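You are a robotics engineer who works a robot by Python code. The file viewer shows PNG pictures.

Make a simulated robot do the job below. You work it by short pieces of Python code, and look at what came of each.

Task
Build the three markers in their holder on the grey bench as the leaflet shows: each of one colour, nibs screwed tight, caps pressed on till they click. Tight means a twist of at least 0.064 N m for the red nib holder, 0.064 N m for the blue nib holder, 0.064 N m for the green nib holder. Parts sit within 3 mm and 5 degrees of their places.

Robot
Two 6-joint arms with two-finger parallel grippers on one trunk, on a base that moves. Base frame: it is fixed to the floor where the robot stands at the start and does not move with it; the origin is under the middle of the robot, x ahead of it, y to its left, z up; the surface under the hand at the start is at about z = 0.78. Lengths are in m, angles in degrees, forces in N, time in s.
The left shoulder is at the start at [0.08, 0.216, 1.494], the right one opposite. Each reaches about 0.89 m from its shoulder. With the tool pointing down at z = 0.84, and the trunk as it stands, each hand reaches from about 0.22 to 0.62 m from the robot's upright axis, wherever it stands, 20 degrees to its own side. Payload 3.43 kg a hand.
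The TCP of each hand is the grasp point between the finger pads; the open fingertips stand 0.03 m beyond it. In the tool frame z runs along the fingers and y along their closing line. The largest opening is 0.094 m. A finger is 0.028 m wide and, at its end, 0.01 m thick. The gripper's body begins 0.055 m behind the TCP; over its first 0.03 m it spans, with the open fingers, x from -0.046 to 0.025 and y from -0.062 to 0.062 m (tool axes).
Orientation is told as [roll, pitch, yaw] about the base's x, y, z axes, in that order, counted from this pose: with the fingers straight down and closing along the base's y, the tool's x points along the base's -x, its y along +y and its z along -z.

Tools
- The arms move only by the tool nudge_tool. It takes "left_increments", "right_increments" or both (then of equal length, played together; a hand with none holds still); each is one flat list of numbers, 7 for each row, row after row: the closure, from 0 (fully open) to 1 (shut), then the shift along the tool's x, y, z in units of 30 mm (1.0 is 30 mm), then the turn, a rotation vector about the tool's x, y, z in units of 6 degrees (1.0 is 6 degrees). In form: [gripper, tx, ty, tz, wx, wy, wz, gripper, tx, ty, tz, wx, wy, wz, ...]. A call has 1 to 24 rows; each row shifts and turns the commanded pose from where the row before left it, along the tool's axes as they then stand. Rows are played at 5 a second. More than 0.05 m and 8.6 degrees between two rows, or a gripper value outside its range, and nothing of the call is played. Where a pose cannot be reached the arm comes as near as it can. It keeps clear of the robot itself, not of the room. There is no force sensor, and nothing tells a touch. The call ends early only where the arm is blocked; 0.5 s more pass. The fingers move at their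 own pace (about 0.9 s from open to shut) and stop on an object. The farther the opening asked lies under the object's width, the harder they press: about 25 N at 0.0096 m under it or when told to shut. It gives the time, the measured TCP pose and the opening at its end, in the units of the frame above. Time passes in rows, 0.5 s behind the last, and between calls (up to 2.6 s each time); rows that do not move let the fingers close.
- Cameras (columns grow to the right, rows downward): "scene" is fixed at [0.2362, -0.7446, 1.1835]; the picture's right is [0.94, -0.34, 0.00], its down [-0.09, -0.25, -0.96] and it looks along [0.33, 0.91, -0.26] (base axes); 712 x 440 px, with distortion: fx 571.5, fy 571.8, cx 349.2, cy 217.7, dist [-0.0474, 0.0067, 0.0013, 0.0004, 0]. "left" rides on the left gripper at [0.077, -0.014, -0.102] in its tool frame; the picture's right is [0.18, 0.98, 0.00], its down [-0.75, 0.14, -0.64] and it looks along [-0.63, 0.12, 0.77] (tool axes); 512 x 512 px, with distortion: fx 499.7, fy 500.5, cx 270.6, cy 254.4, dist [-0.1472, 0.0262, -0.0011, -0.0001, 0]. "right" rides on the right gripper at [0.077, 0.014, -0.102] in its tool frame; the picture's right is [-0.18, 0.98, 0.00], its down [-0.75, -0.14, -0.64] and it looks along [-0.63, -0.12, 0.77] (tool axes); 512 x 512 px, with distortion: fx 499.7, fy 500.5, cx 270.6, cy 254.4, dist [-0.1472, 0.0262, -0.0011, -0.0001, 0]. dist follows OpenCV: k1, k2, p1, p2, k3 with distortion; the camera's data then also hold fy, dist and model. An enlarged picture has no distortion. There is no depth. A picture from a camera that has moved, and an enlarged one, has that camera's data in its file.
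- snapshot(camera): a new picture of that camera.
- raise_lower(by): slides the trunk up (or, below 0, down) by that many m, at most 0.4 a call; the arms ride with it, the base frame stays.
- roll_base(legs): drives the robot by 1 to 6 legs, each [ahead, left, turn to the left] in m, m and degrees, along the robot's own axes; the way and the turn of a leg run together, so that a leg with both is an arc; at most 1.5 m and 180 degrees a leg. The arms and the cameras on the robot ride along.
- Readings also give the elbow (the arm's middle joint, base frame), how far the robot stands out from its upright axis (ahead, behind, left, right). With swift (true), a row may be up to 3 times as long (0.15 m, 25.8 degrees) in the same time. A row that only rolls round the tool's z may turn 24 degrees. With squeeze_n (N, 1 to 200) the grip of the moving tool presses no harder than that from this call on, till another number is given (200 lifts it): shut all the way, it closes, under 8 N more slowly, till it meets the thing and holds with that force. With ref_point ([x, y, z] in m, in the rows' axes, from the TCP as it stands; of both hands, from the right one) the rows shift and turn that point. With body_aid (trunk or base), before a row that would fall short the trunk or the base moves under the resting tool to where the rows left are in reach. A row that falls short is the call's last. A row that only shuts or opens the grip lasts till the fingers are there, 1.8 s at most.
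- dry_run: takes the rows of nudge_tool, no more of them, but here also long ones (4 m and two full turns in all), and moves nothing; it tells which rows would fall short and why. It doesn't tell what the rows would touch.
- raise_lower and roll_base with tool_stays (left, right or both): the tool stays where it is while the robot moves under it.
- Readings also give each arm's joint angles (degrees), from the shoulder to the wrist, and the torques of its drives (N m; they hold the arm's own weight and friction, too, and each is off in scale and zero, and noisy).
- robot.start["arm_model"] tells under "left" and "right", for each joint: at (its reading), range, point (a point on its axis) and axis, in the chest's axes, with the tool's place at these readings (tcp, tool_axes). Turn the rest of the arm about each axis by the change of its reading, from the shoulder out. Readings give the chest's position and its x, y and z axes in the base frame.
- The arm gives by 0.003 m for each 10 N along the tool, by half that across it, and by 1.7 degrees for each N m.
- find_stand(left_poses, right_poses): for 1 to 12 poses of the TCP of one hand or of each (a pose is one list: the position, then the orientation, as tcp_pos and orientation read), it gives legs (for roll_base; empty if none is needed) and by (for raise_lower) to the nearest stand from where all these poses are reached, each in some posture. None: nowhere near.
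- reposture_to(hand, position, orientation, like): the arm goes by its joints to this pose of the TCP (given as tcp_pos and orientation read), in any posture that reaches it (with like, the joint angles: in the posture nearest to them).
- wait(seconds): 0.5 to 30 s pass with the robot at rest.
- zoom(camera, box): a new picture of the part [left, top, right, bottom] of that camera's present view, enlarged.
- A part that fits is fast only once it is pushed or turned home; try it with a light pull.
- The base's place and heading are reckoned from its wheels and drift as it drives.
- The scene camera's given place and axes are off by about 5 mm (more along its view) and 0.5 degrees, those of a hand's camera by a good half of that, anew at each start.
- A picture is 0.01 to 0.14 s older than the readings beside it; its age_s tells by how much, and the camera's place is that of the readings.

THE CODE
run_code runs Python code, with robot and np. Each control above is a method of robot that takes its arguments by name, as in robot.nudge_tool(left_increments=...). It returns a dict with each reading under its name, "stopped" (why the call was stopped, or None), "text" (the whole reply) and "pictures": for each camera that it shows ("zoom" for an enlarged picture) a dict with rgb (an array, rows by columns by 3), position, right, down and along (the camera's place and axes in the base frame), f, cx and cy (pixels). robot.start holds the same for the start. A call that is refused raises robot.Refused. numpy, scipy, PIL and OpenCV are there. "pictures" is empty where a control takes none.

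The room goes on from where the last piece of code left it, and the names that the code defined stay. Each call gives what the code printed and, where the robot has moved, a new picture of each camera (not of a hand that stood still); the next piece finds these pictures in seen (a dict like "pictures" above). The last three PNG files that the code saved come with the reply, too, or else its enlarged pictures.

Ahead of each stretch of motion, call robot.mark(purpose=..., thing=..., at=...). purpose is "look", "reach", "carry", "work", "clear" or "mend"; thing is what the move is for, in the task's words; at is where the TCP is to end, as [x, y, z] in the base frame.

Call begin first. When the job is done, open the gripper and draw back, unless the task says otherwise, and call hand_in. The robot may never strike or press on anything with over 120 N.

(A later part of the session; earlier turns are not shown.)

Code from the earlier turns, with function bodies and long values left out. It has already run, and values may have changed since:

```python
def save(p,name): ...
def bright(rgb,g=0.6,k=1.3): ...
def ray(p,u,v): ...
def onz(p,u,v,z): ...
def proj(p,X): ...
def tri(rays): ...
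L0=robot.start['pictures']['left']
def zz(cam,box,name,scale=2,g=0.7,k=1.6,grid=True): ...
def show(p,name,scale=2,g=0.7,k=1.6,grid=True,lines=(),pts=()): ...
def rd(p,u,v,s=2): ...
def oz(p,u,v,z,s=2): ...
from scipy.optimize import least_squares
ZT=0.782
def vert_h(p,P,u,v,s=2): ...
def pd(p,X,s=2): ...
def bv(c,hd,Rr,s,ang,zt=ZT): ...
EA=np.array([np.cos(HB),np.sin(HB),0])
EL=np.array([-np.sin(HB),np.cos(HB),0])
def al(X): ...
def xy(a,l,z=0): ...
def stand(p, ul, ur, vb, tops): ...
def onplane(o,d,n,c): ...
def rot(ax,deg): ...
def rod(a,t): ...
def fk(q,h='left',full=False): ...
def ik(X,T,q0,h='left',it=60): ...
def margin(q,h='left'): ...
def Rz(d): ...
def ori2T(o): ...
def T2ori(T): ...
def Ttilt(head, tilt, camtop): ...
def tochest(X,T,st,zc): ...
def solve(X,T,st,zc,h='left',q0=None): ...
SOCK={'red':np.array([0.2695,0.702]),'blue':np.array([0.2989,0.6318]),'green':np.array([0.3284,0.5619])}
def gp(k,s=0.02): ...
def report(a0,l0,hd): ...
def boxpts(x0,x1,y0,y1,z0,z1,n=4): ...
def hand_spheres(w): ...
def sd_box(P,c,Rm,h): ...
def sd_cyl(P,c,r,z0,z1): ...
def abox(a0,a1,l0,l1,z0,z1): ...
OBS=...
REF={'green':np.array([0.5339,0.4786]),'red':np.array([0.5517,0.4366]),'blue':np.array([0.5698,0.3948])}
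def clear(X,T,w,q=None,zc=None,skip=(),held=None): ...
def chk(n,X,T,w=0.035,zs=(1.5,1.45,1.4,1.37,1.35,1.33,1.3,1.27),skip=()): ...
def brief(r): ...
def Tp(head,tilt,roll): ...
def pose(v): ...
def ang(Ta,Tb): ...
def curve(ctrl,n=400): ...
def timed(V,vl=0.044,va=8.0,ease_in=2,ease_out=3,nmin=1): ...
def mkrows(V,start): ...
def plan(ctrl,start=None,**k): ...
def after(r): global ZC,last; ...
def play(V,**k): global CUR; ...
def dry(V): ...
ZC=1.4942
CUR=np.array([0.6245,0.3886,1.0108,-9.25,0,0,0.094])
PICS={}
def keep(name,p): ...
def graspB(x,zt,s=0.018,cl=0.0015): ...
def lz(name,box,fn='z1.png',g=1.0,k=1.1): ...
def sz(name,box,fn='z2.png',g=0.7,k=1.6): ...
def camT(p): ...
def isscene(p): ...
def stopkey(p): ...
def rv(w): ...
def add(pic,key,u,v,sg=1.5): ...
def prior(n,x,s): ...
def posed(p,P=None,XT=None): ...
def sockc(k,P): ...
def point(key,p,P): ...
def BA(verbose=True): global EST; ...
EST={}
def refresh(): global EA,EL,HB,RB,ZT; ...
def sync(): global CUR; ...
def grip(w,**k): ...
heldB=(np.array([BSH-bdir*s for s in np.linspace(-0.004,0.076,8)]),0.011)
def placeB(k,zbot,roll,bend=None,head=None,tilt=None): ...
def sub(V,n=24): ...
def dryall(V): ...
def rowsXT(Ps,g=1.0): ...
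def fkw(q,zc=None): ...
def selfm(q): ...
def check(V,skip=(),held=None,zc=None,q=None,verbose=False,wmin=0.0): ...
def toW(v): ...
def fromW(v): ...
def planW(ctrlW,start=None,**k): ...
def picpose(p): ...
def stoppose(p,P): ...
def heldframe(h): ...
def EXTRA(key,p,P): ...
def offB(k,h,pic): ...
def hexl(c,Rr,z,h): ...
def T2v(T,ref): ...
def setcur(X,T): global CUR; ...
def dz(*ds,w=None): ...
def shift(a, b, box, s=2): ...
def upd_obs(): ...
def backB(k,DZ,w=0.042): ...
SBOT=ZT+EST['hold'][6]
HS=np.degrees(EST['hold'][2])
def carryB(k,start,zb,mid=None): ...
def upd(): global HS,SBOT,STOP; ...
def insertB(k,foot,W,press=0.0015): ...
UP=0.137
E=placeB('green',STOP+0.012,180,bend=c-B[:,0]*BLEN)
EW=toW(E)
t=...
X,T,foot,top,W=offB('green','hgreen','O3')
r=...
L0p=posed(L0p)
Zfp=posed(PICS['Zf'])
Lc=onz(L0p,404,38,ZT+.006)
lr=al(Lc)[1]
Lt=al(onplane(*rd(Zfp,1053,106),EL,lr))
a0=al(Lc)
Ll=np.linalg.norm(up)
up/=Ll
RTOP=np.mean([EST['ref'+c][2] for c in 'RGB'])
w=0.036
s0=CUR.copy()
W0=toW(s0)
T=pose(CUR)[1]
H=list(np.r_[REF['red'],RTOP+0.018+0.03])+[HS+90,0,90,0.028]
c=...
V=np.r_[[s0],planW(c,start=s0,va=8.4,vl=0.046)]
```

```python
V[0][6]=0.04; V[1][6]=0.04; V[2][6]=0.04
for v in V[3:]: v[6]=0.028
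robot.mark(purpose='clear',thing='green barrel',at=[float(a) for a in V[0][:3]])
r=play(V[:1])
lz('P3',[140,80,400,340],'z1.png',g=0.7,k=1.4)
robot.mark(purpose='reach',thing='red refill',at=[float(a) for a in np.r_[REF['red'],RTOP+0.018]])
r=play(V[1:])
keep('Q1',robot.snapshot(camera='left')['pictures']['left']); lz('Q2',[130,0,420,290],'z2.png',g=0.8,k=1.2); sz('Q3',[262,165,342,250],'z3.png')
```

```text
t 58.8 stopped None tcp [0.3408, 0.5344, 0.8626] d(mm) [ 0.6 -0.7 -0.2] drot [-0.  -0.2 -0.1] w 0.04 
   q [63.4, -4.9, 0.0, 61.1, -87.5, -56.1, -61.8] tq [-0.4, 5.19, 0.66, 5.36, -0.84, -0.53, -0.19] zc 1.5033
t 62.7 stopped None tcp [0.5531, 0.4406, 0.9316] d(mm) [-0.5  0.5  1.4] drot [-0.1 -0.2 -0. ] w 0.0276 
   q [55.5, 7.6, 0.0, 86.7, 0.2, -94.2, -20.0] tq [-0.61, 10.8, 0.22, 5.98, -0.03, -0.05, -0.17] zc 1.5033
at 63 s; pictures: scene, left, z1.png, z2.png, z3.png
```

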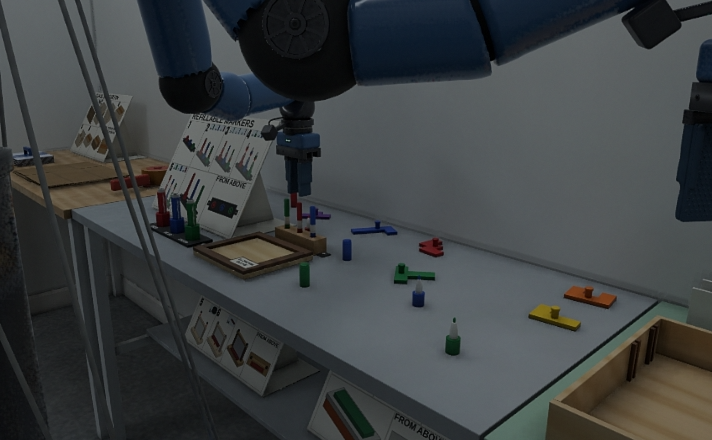

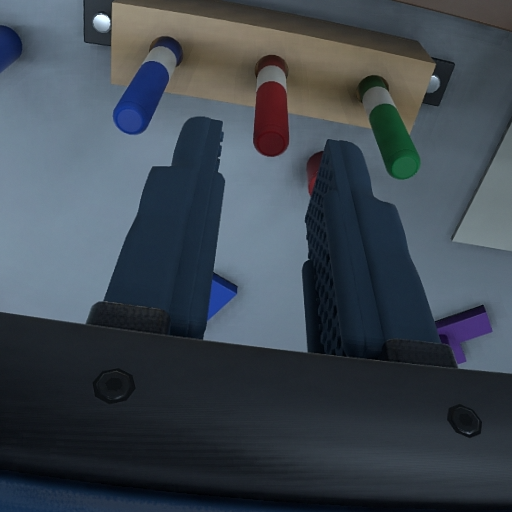

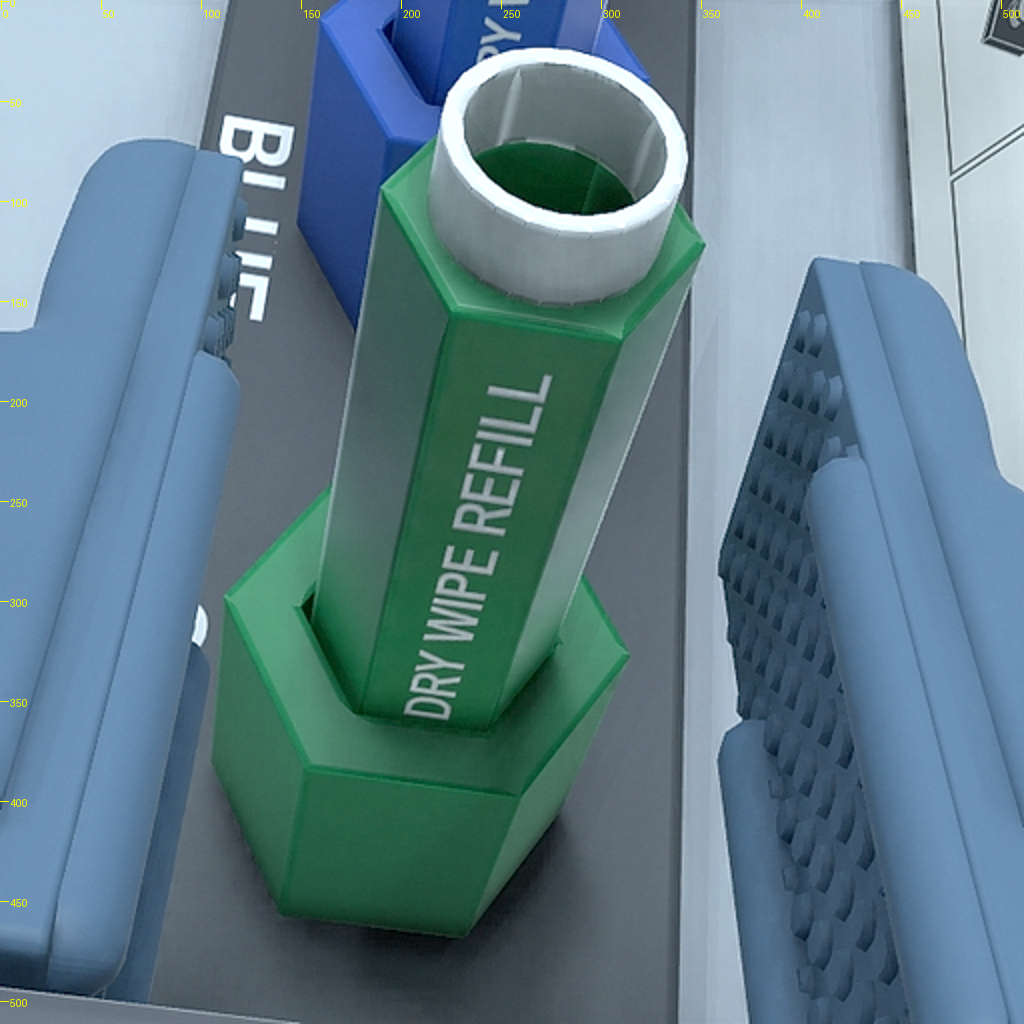

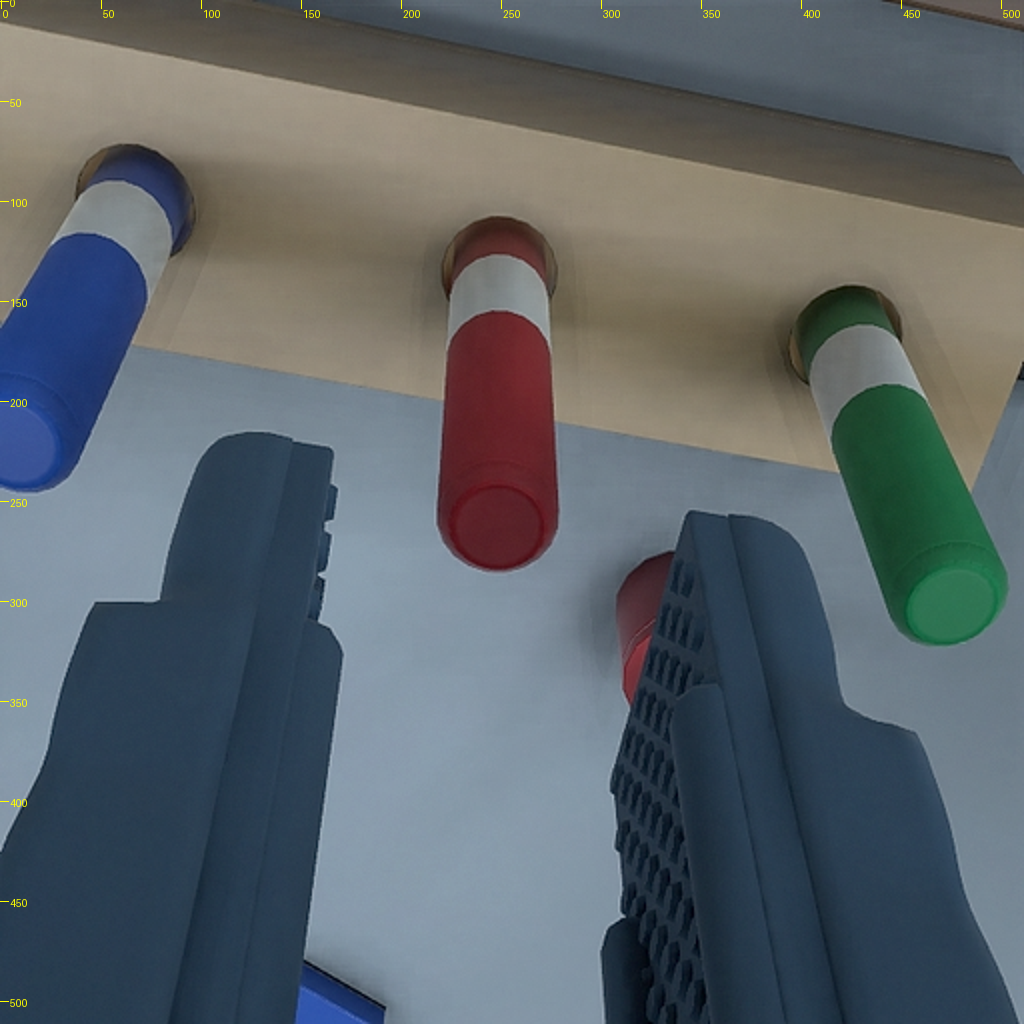

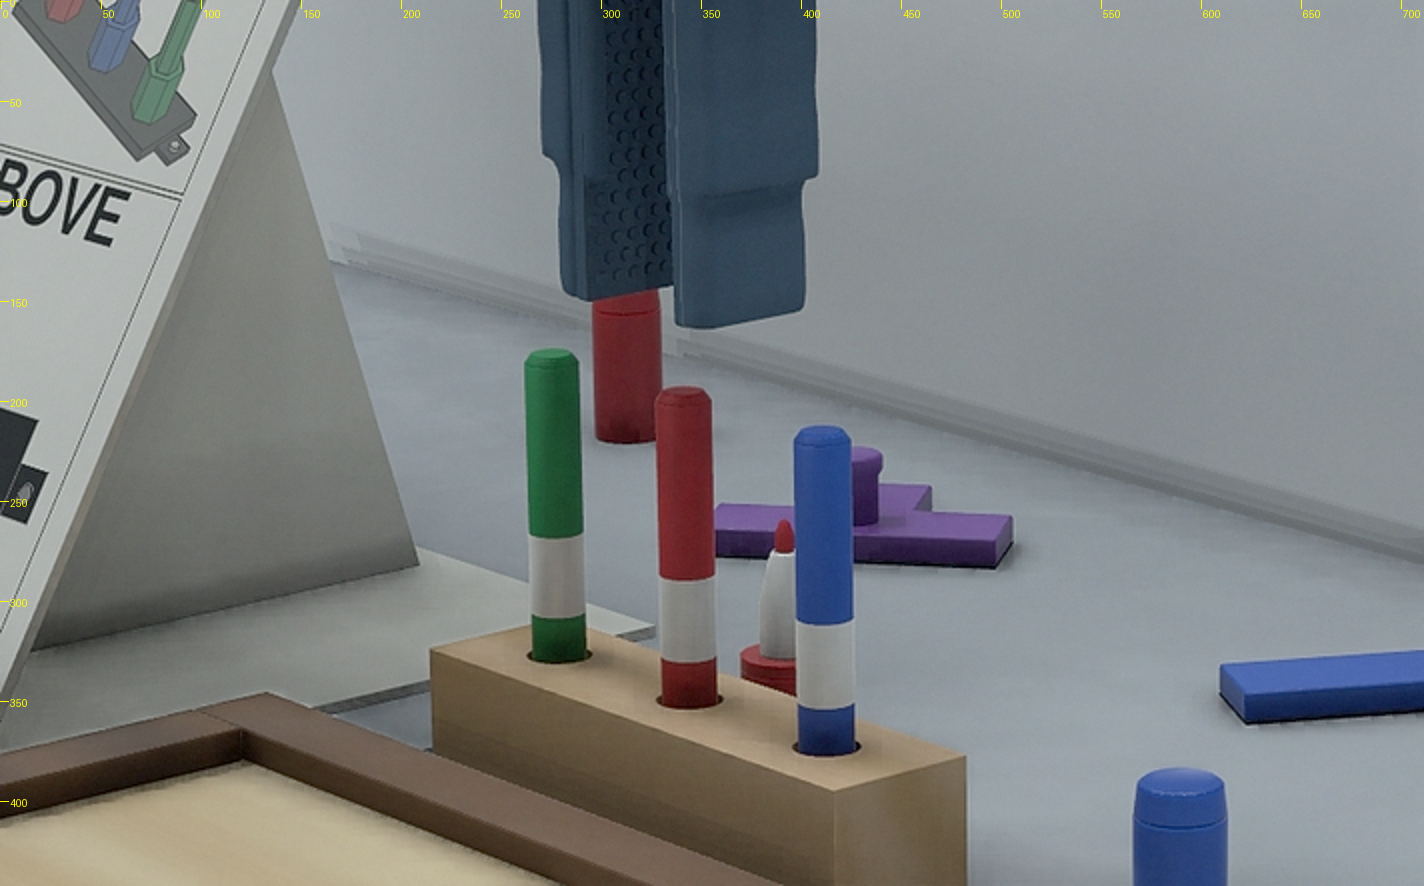

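```python
for t,i,u,v in [('o',0,224,598),('o',1,305,768),('o',2,518,795),('o',3,630,654),('b',0,212,761),('b',1,281,915),('b',2,467,937)]: add('P3',('sock','green',t,i),u,v,2)
for key,u,v in [('refR',497,527),('refG',951,604),('holeR',499,271),('holeG',846,339),('holeB',135,203)]: add('Q2',key,u,v,2)
add('Q1','rackFL',872,125,2); add('Q1','rackBR',223,163,2); add('Q1','refB',261,241,2)
for key,u,v in [('refG',551,354),('refR',683,392),('refB',822,432),('rackFL',430,650),('rackFR',833,791),('rackBR',966,756)]: add('Q3',key,u,v,2)
PICS['Q3']['w']=0.0276; add('Q3',('fin',1,1),590,300,3)
sd=BA(); upd()
for k in REF: print(k,EST['ref'+k[0].upper()],EST['hole'+k[0].upper()])
RTOP=np.mean([EST['ref'+c][2] for c in 'RGB'])
def circ(c,r,n=48,R=np.eye(3)): 
    a=np.linspace(0,2*np.pi,n+1); return np.array(c)+np.c_[r*np.cos(a),r*np.sin(a),0*a]@R.T
p=posed(PICS['Q2']); d=(EST['refR']-p['position'])@p['along']; print('refill dia',(559-437)/2/p['f']*(d+0.002)*np.cos(np.arctan((p['cy']-263)/p['f'])*0))
# necks: ring points in the pictures taken at release
def fitring(p,pts,z=None,r=None,c0=None,s=2):
    def f(x):
        zz_=z if z is not None else x[2]; rr=r if r is not None else x[2]
        return [np.linalg.norm(oz(p,u,v,zz_,s)[:2]-x[:2])-rr for u,v in pts]
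    o=least_squares(f,[c0[0],c0[1],0.007 if r is None else c0[2]],x_scale=1e-3); return o.x,np.abs(o.fun).max()
p=posed(PICS['P3'])
sh=[(381,190),(451,313),(621,340),(706,246)]
for z in (0.871,0.872,0.873): 
    Pp=np.array([oz(p,u,v,z) for u,v in sh]); print(z,np.linalg.norm(Pp[0]-Pp[3])/2,(Pp[0]+Pp[3])/2,SOCK['green'])
for z in (0.878,0.879,0.880,0.881): print(z,fitring(p,[(440,125),(555,47),(688,155),(590,234),(480,205),(650,80),(480,65)],z=z,c0=SOCK['green']),fitring(p,[(464,125),(555,62),(664,150),(585,214),(500,192),(630,85)],z=z,c0=SOCK['green']))
```

```text
res A1 rms 0.9 ('fin', -1, 1) [ 0.7 -2.7]
  res L3 rms 0.8 yAt [-0.3  2.1]
  res Zh rms 0.7 ('sock', 'red', 'b', 1) [2.2 0.5]
  res H1 rms 1.1 ('bar', 'blue', 0, 0) [ 1.1 -2.9]
sc [7.7 4.5 0.4] [-0.16 -0.1   0.25] sd [1.9 1.2 1.1] [0.04 0.04 0.07]
he [-3.5  1.4  4.6] [-0.08  0.13  0.14] sd [0.2 0.2 0.4] [0.07 0.07 0.05]
zt [0.7811] sd [0.0005]
bR [0.0109 0.083 ] sd [0.     0.0002]
fin [0.0136 0.0007 0.0295] sd [0.0001 0.0001 0.0003]
hold [0.301  0.626  0.4055 0.0748 0.0183 0.0115 0.0069 0.0388] sd [0.0004 0.0005 0.0013 0.0002 0.     0.0001 0.0002 0.0003]
green [0.5359 0.4834 0.8821] [0.5358 0.4835 0.8141]
red [0.554  0.4413 0.882 ] [0.5537 0.441  0.8142]
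blue [0.5719 0.3992 0.8818] [0.5719 0.3989 0.814 ]
refill dia 0.011874840365146156
0.871 0.011123202482990452 [0.3308 0.5586 0.871 ] [0.3305 0.5573]
0.872 0.01100458248800605 [0.331  0.5576 0.872 ] [0.3305 0.5573]
0.873 0.010885962493021675 [0.3313 0.5567 0.873 ] [0.3305 0.5573]
0.878 (array([0.3307, 0.5588, 0.0083]), np.float64(0.0004076634728182541)) (array([0.3305, 0.559 , 0.0067]), np.float64(0.0002886274649311375))
0.879 (array([0.331 , 0.5578, 0.0082]), np.float64(0.00040296542015715205)) (array([0.3308, 0.558 , 0.0067]), np.float64(0.00028530229041946655))
0.88 (array([0.3313, 0.5567, 0.0081]), np.float64(0.00039826742972915406)) (array([0.3311, 0.5569, 0.0066]), np.float64(0.00028197487695107767))
0.881 (array([0.3315, 0.5557, 0.008 ]), np.float64(0.0003935694141315952)) (array([0.3314, 0.5559, 0.0065]), np.float64(0.00027864855545417944))
at 63 s; pictures: none, as the robot has not moved
```

```python
setcur(*stoppose(PICS['Q2'],EST))
def VT(x,y,z,w,yaw=None): 
    yaw=HS if yaw is None else yaw
    return [x,y,z,CUR[3],0,CUR[3]-yaw,w]
G=np.r_[(REF['red']+EST['holeR'][:2])/2,RTOP+0.018]
V=np.array([VT(G[0],G[1],G[2]+0.016,0.028),VT(G[0],G[1],G[2]+0.005,0.028),VT(*G,0.028),VT(*G,0.0)]); check(V[:3])
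robot.mark(purpose='reach',thing='red refill',at=[float(a) for a in G])
r=play(V,squeeze_n=15)
lz('R1',[150,0,390,240],'z2.png',g=0.8,k=1.2); sz('R2',[262,165,342,250],'z3.png')
print('refill moved',shift('Q3','R2',[650,560,730,680]))
```

```text
resync [ 0.  -0.2  1.1] [38.81 -0.3  38.83]
rows 3 ikerr 0.0000 margins [ 51.  74.  64. 164.  24. 152.] self 21.6 dq 3 qend [ 56.   8.   0.  80.  -0. -88. -20.] [('refred', 0.008), ('refblue', 0.016), ('refgreen', 0.016), ('nibR', 0.052)]
t 65.2 stopped None tcp [0.5539, 0.4395, 0.8988] d(mm) [ 0.  -1.7 -1.1] drot [-0.1  0.1 -0.1] w 0.011 
   q [55.6, 8.2, 0.0, 80.1, 0.1, -88.4, -20.2] tq [-0.81, 10.87, -0.13, 5.41, -0.31, -0.21, -0.1] zc 1.5033
refill moved [2.14 0.06 0.99]
at 65 s; pictures: scene, left, z2.png, z3.png
```

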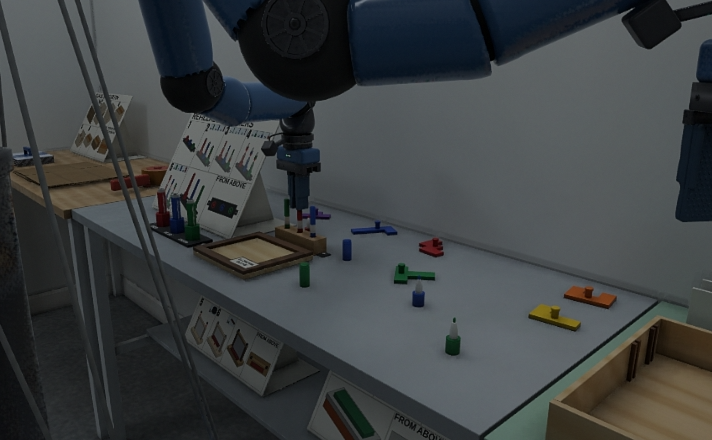

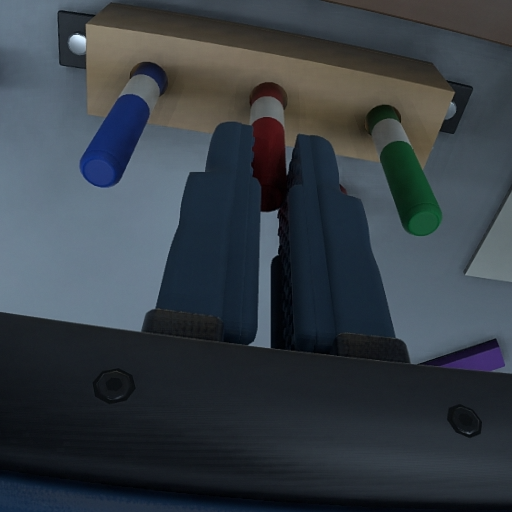

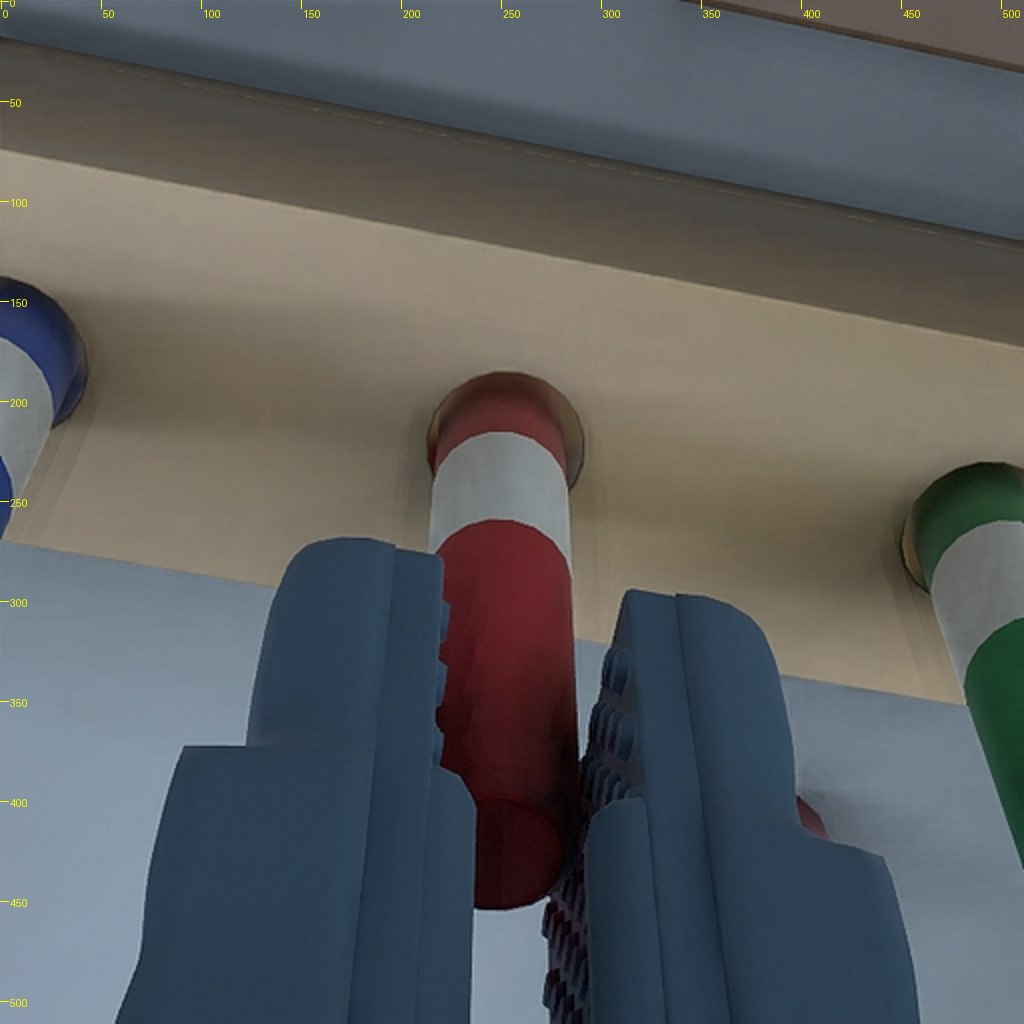

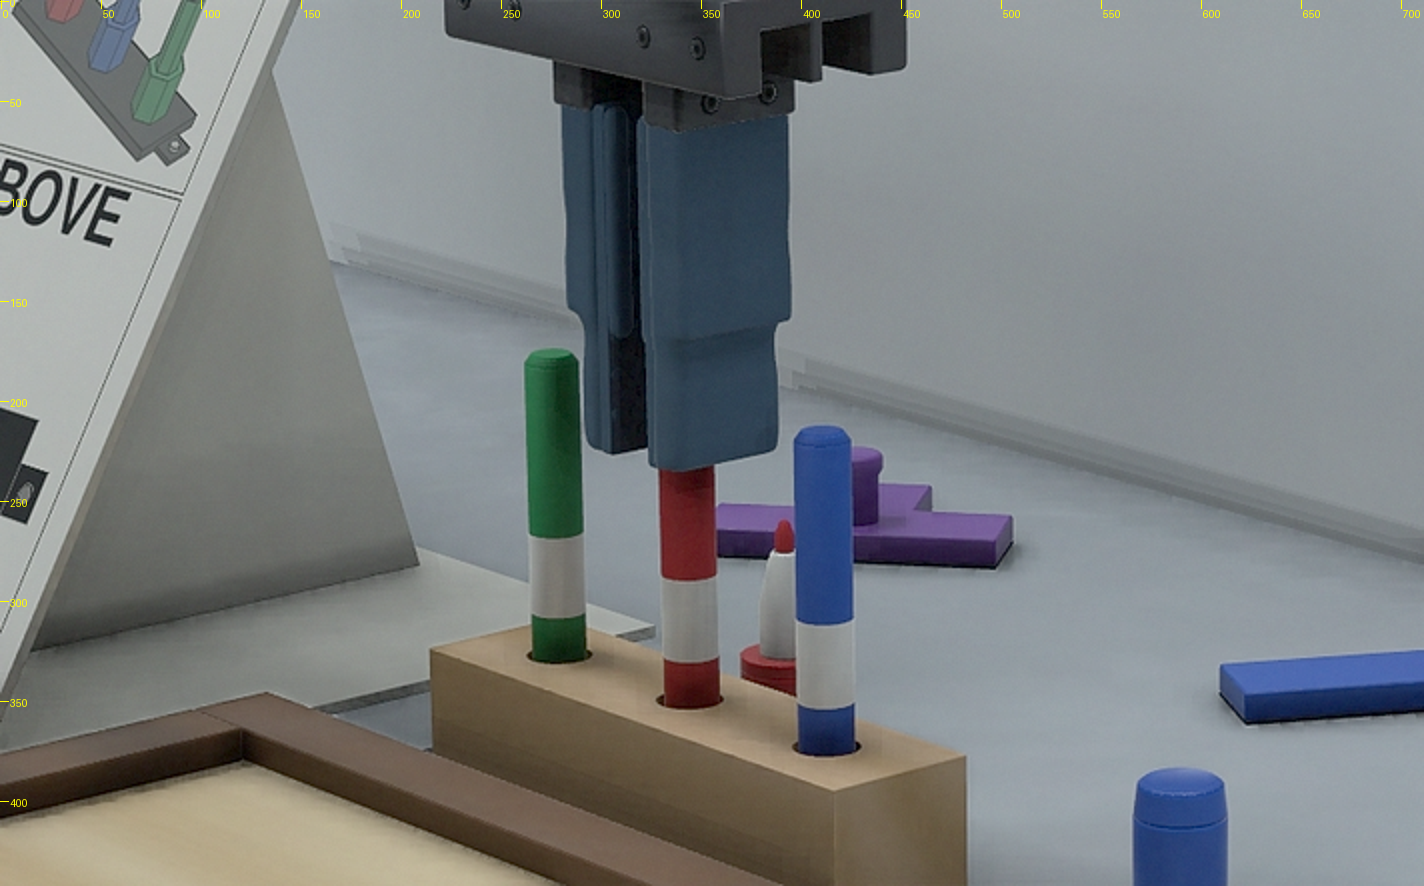

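```python
NECK=SBOT+0.0917; RLEN=0.099
heldR=(np.array([[0,0,0.018+s] for s in np.linspace(0.004,RLEN-0.005,10)]),0.006)
def carryR(k,gap=0.008):
    zt=NECK+gap+RLEN+0.018; x,y,z=CUR[:3]; a,l,_=al(CUR[:3]); sa,sl=al(SOCK[k])
    c=[VT(x,y,z+0.05,0),VT(x,y,z+0.095,0),VT(*xy(0.57,min(l+0.06,0.27),zt+0.012),0),VT(*xy(sa,max(sl-0.06,0.34),zt+0.016),0),VT(*SOCK[k],zt+0.012,0),VT(*SOCK[k],zt,0)]
    return plan(c,vl=0.044,ease_in=3,ease_out=3)
OBS.pop('refred')
V=carryR('red'); check(V,held=heldR,skip=['rack','table'],wmin=0.012,verbose=True); dryall(V)
```

```text
[  0.554   0.441   0.91  152.052   0.    128.82    0.   ] [ 56.   8.   0.  82.  -0. -90. -20.] refblue 0.024
[  0.554   0.441   0.931 152.052   0.    128.82    0.   ] [ 56.   8.   0.  86.  -0. -94. -20.] refblue 0.029
[  0.554   0.441   0.962 152.052   0.    128.82    0.   ] [  56.    8.    0.   92.   -0. -100.  -20.] refblue 0.034
[  0.534   0.443   0.994 152.052   0.    128.82    0.   ] [  58.    6.    0.   99.   -0. -106.  -22.] refgreen 0.028
[  0.495   0.447   1.005 152.052   0.    128.82    0.   ] [  63.    3.    0.  106.   -0. -109.  -27.] refgreen 0.044
[  0.455   0.458   1.011 152.052   0.    128.82    0.   ] [  69.    1.    0.  109.   -0. -110.  -33.] refgreen 0.074
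[  0.421   0.48    1.015 152.052   0.    128.82    0.   ] [  75.    2.    0.  109.   -0. -111.  -40.] leaflet 0.07
[  0.391   0.509   1.017 152.052   0.    128.82    0.   ] [  81.    4.    0.  107.   -0. -111.  -46.] mgreen 0.065
[  0.365   0.541   1.019 152.052   0.    128.82    0.   ] [  87.    7.    0.  103.   -0. -110.  -51.] mgreen 0.032
[  0.341   0.575   1.019 152.052   0.    128.82    0.   ] [  91.   12.    0.   97.   -0. -109.  -56.] mgreen 0.023
[  0.318   0.609   1.02  152.052   0.    128.82    0.   ] [  95.   16.    0.   91.   -0. -107.  -59.] mblue 0.025
[  0.295   0.644   1.02  152.052   0.    128.82    0.   ] [  98.   21.    0.   83.   -0. -105.  -63.] mblue 0.023
[  0.281   0.672   1.018 152.052   0.    128.82    0.   ] [ 100.   26.    0.   76.   -0. -102.  -64.] mred 0.024
[  0.274   0.69    1.013 152.052   0.    128.82    0.   ] [101.  29.   0.  70.  -0. -99. -65.] mred 0.016
[  0.271   0.695   1.005 152.052   0.    128.82    0.   ] [101.  30.   0.  67.  -0. -97. -65.] mred 0.007
rows 15 ikerr 0.0000 margins [  6.  67.  38. 164.   4. 107.] self 14.6 dq 8 qend [101.  30.   0.  67.  -0. -97. -65.] [('mred', 0.007), ('mblue', 0.023), ('mgreen', 0.023), ('refblue', 0.024)]
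   DRY: every row is in reach
at 65 s; pictures: scene
```

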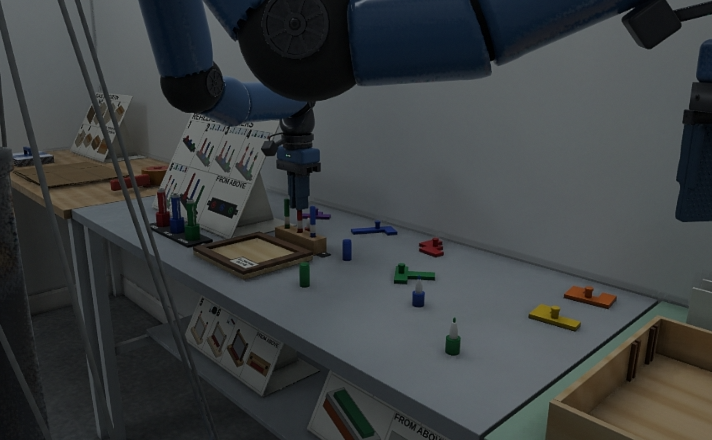

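```python
robot.mark(purpose='carry',thing='red refill',at=[float(a) for a in np.r_[SOCK['red'],0.914]])
r=play(V)
lz('S1',[200,0,330,130],'z1.png',g=0.8,k=1.2); sz('S2',[138,160,183,200],'z2.png'); sz('S3',[120,130,240,245],'z3.png')
```

```text
t 68.8 stopped None tcp [0.2703, 0.6929, 1.0051] d(mm) [-1.2 -1.8  0.3] drot [ 0.   0.  -0.1] w 0.011 
   q [100.9, 29.6, 0.0, 67.5, 0.0, -97.2, -65.5] tq [-0.33, 17.95, -0.15, 5.89, -0.13, -0.15, -0.1] zc 1.5033
at 69 s; pictures: scene, left, z1.png, z2.png, z3.png
```

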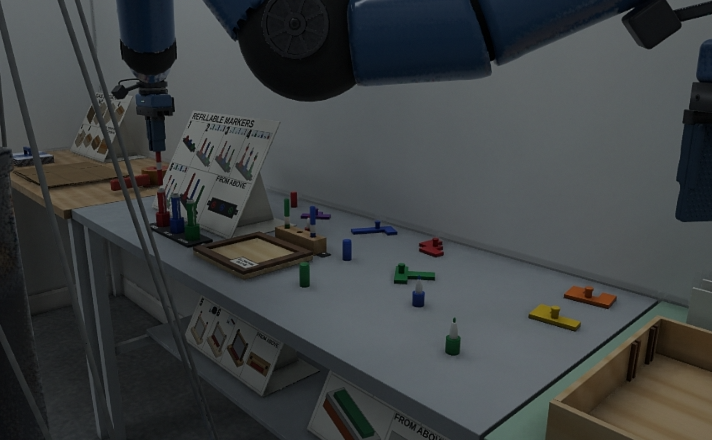

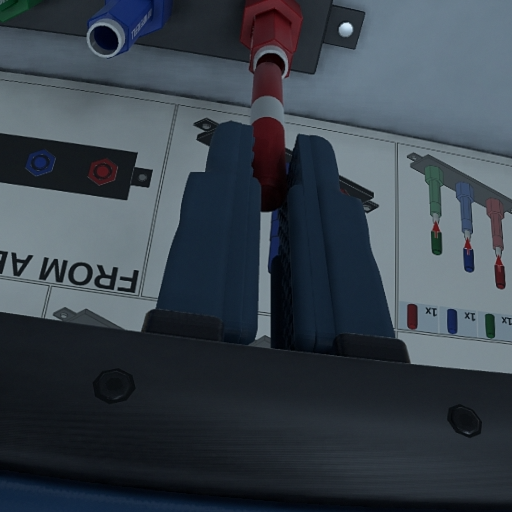

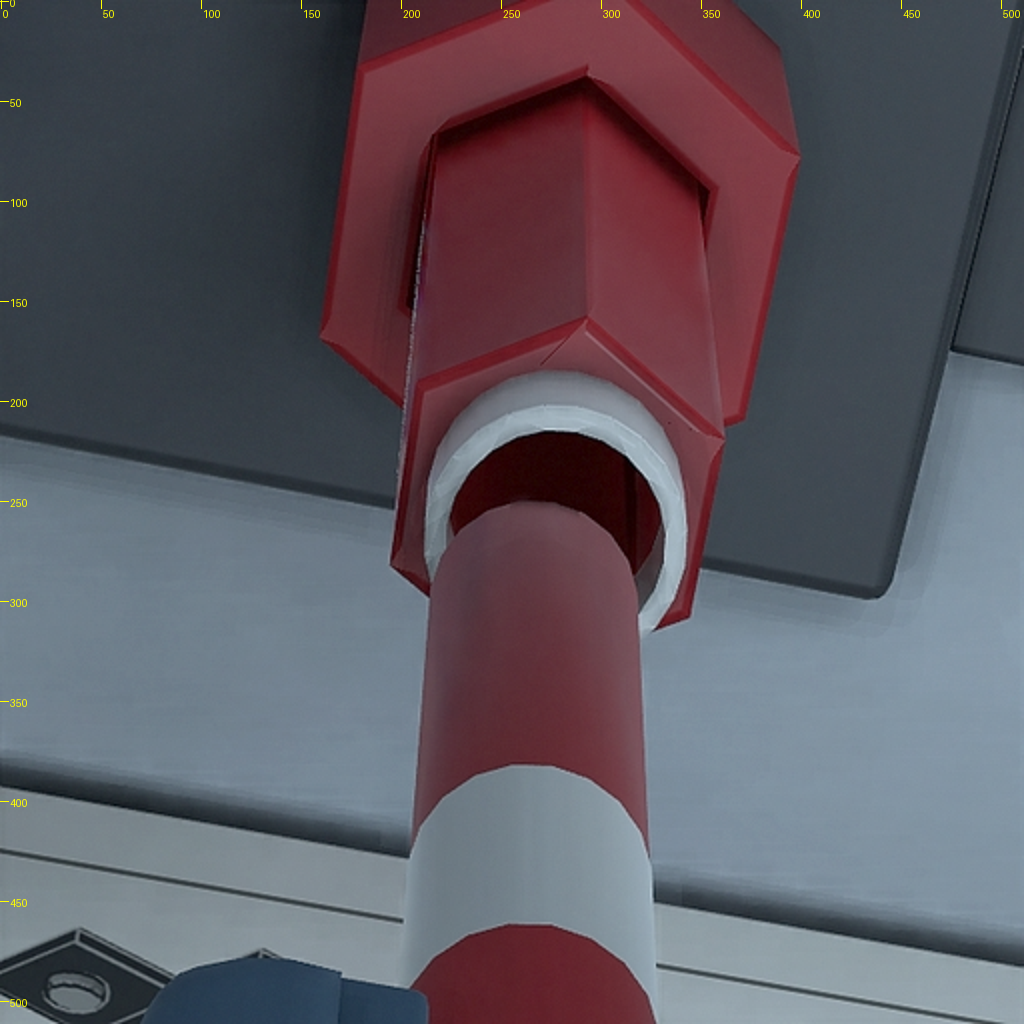

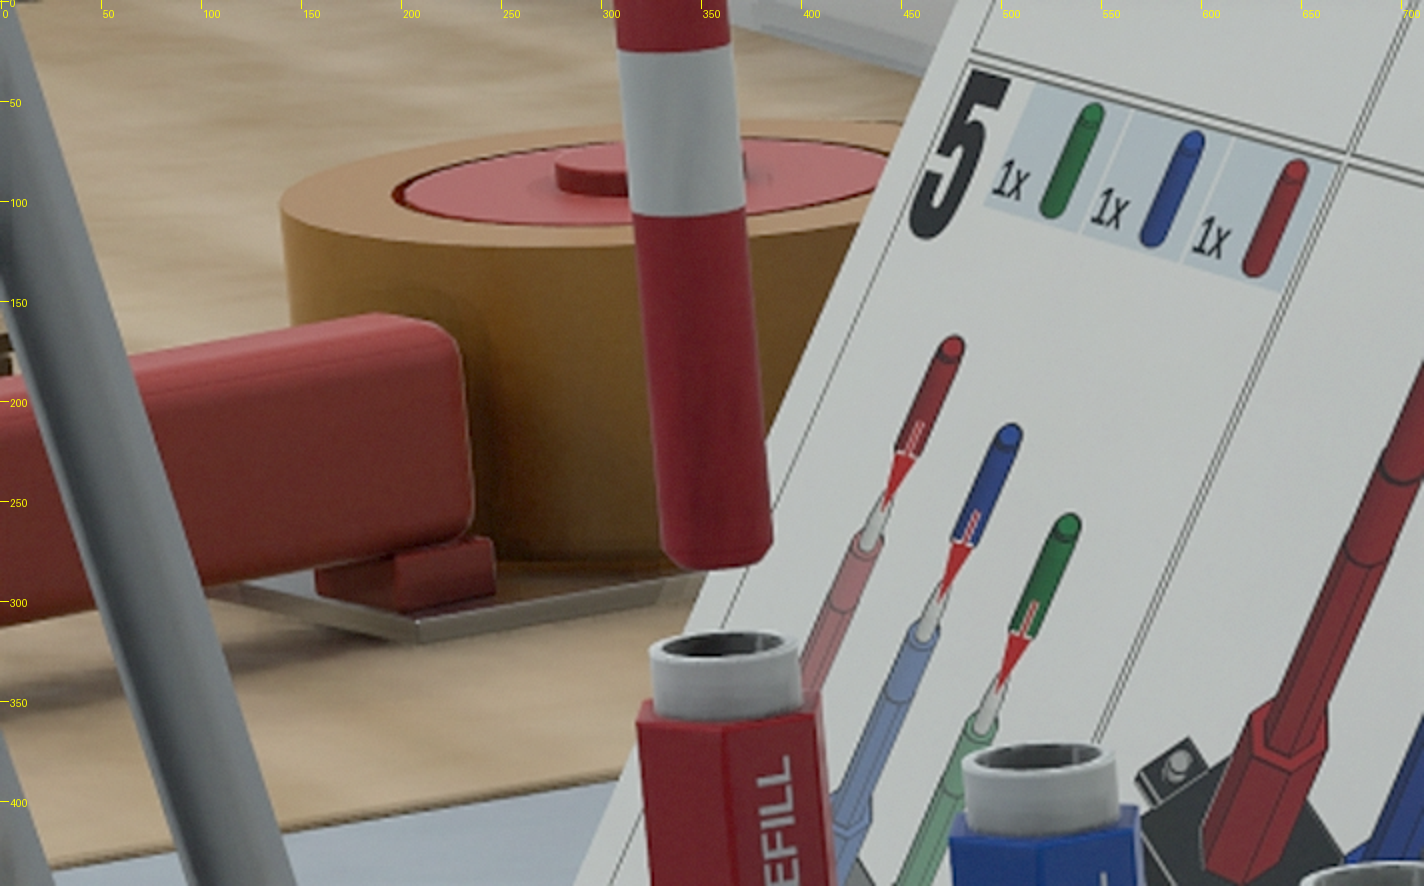

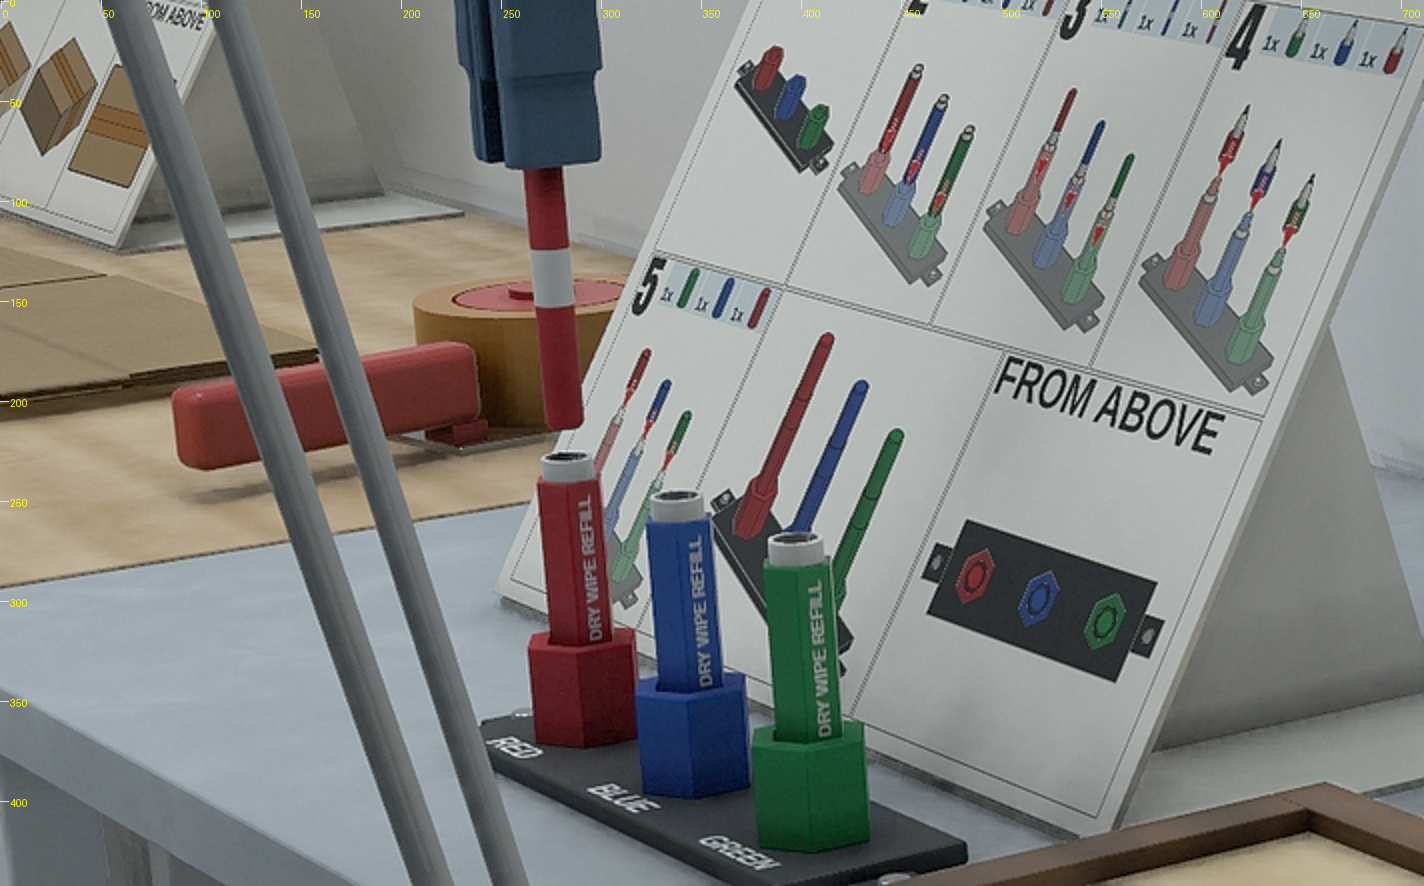

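```python
for t,i,u,v in [('o',1,358,66),('o',2,319,337),('o',5,801,156),('o',4,745,421)]: add('S1',('sock','red',t,i),u,v,3)
sd=BA(verbose=False); upd(); NECK=SBOT+0.0917
def ring3(hp,pts,sp,cen,c0,r0=0.006):
    H=posed(PICS[hp]); Sc=posed(PICS[sp])
    def f(x):
        e=[(np.linalg.norm(oz(H,u,v,x[2])[:2]-x[:2])-x[3])/1e-4 for u,v in pts]
        return np.r_[e,(pd(Sc,x[:3])[0]-cen)/1.0]
    o=least_squares(f,list(c0)+[r0],x_scale=1e-3); print('  ring',o.x.round(5),'res',np.abs(o.fun[:-2]).max().round(1),o.fun[-2:].round(1)); return o.x
c0=np.r_[SOCK['red'],0.89]
nk=ring3('S1',[(424,545),(445,470),(490,420),(550,404),(615,420),(665,470),(688,545),(675,600)],'S2',(723.5,646),c0)
nk2=ring3('S1',[(447,540),(470,470),(510,440),(555,431),(610,447),(650,490),(665,550),(650,600)],'S2',(723.5,646),c0)
lo=ring3('S1',[(433,575),(455,535),(490,508),(540,501),(585,511),(620,545),(636,585)],'S2',(717.5,544),c0)
b1=ring3('S1',[(413,832),(440,795),(470,775),(525,764),(575,772),(620,800),(648,850)],'S2',(689.5,208),c0)
b2=ring3('S1',[(410,990),(445,950),(500,926),(550,925),(600,943),(640,985)],'S2',(675,45),c0)
X,T=stoppose(PICS['S1'],EST); print(X,T2ori(T),SOCK['red'],NECK)
print('off',((lo-nk)[:3]*1e3).round(2),'lean',np.degrees((b2-lo)[:2]/(b2-lo)[2]).round(2),'in tool',T.T@(lo[:3]-X),T.T@(b2[:3]-X))
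```

```text
ring [0.2718 0.695  0.8795 0.0079] res 1.8 [ 0. -0.]
  ring [0.2719 0.695  0.8796 0.0066] res 1.1 [ 0.7 -0.3]
  ring [0.2721 0.6937 0.8914 0.006 ] res 1.0 [ 0. -0.]
  ring [0.2723 0.6936 0.9291 0.0062] res 0.9 [ 0.4 -0.2]
  ring [0.2722 0.6936 0.9472 0.006 ] res 0.5 [-0.4  0.2]
[0.2709 0.693  1.0046] [-0.0101 -0.0168 23.1244] [0.2713 0.6948] 0.8797192031617818
off [ 0.29 -1.32 11.83] lean [ 0.09 -0.05] in tool [-0.0013  0.0002  0.1133] [-0.0014  0.0001  0.0574]
at 69 s; pictures: none, as the robot has not moved
```

```python
setcur(X,T)
def insertR(off,zend):
    x,y=CUR[:2]-off[:2]; z0=CUR[2]-off[2]+0.002   # TCP height at which the end meets the rim
    zs=[z0+0.005,z0+0.002,z0-0.001,z0-0.005,z0-0.013,z0-0.027,z0-0.045,z0-0.063,zend+0.01,zend+0.003,zend]
    return np.array([[x,y,z]+list(CUR[3:6])+[0] for z in zs])
V=insertR((lo-nk)[:3],0.9115); print(V[:,2]); check(V,wmin=0.012)
r=play(V)
lz('T1',[200,80,330,230],'z1.png',g=0.8,k=1.2); sz('T2',[138,165,183,205],'z2.png')
```

```text
resync [-0.5 -1.7 -0.1] [18.91 -0.02 19.02]
[0.9998 0.9968 0.9938 0.9898 0.9818 0.9678 0.9498 0.9318 0.9215 0.9145 0.9115]
rows 11 ikerr 0.0000 margins [  6.  91.  42. 164.  19. 106.] self 43.5 dq 5 qend [101.  33.   0.  44.   0. -77. -66.] [('mred', 0.002), ('mblue', 0.048), ('sockred', 0.062), ('sockblue', 0.073)]
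t 71.3 stopped None tcp [0.2726, 0.6939, 0.9117] d(mm) [ 2.  -0.4  0.2] drot [-0.1  0.1 -0. ] w 0.011 
   q [100.9, 33.4, 0.0, 44.1, 0.0, -77.6, -65.5] tq [-0.46, 17.38, -0.37, 5.87, -0.14, -0.18, -0.1] zc 1.5033
at 71 s; pictures: scene, left, z1.png, z2.png
```

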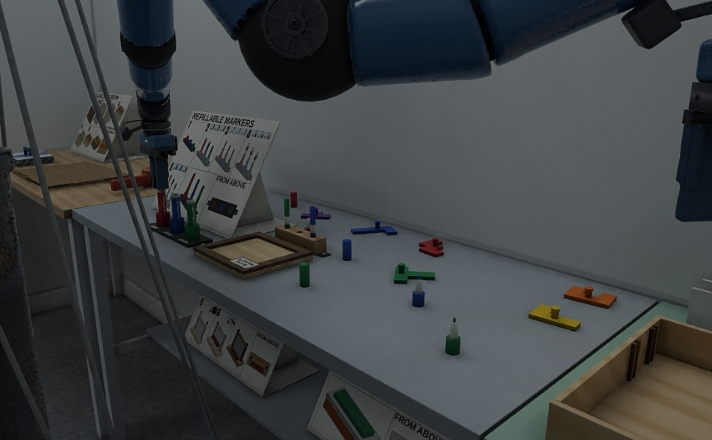

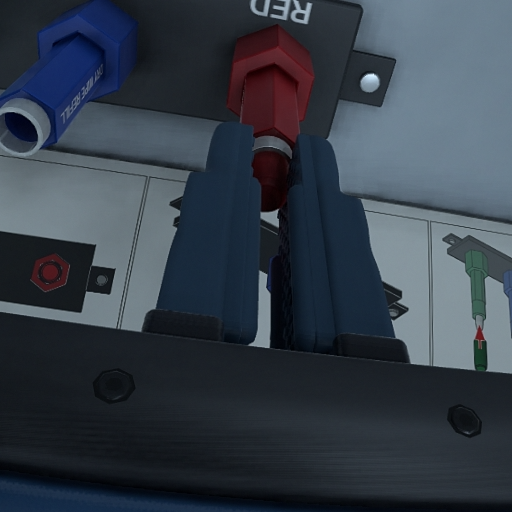

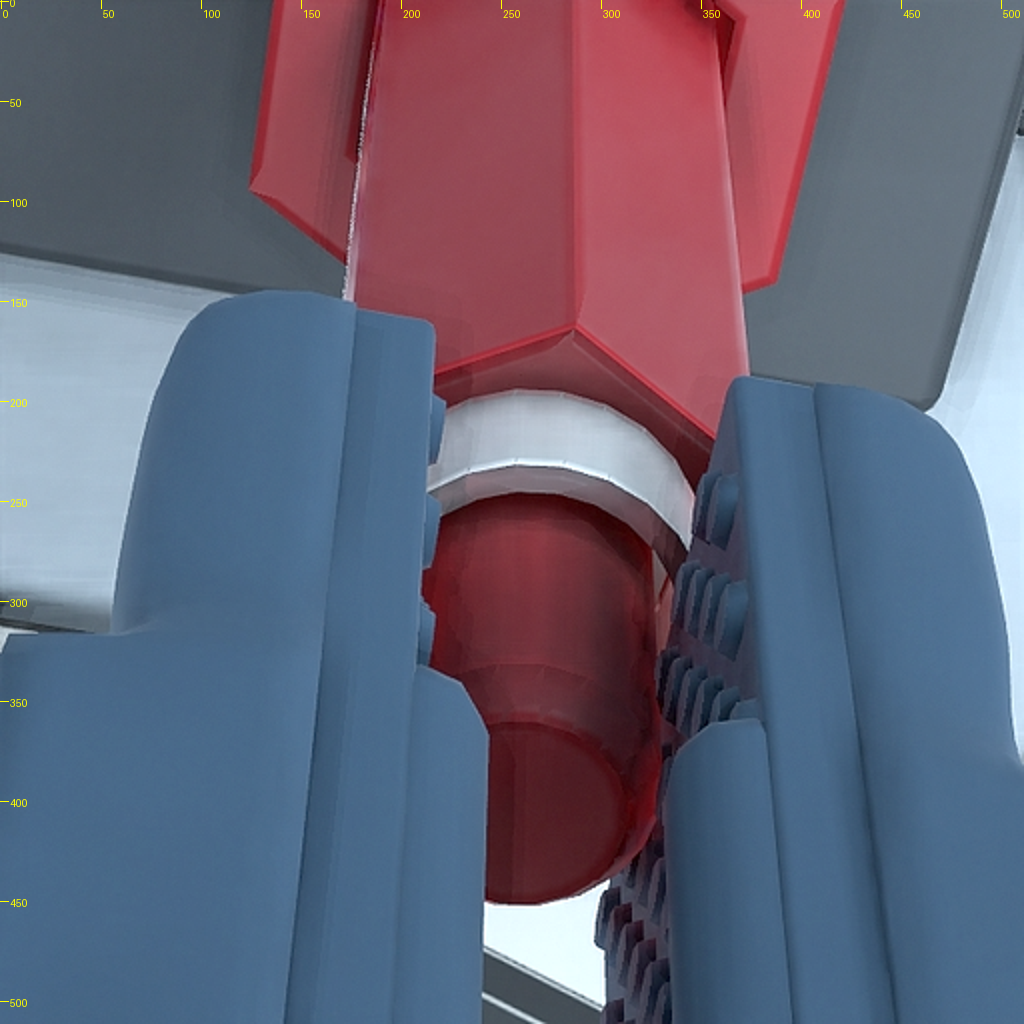

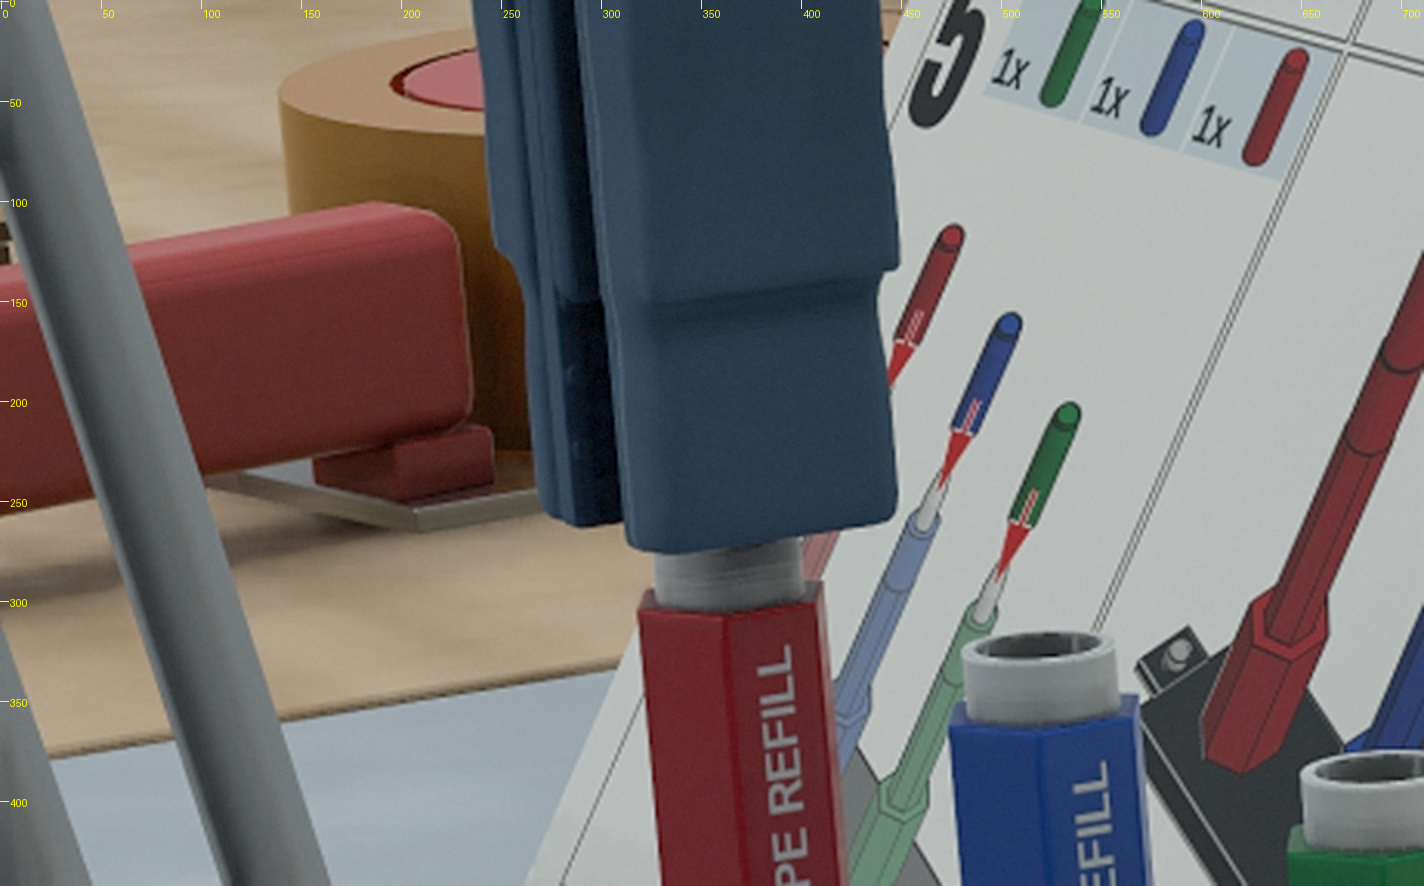

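```python
robot.mark(purpose='clear',thing='red refill',at=[float(a) for a in CUR[:3]])
r=grip(0.028)
lz('T3',[200,80,330,230],'z1.png',g=0.8,k=1.2); sz('T4',[138,165,183,205],'z2.png')
```

```text
t 72.1 stopped None tcp [0.2728, 0.6941, 0.9116] d(mm) [ 2.2 -0.2  0.1] drot [-0.   0.1 -0. ] w 0.0277 
   q [100.8, 33.5, 0.0, 43.9, 0.0, -77.5, -65.4] tq [-0.17, 17.67, 0.35, 6.1, -0.07, -0.09, -0.1] zc 1.5033
at 72 s; pictures: scene, left, z1.png, z2.png
```

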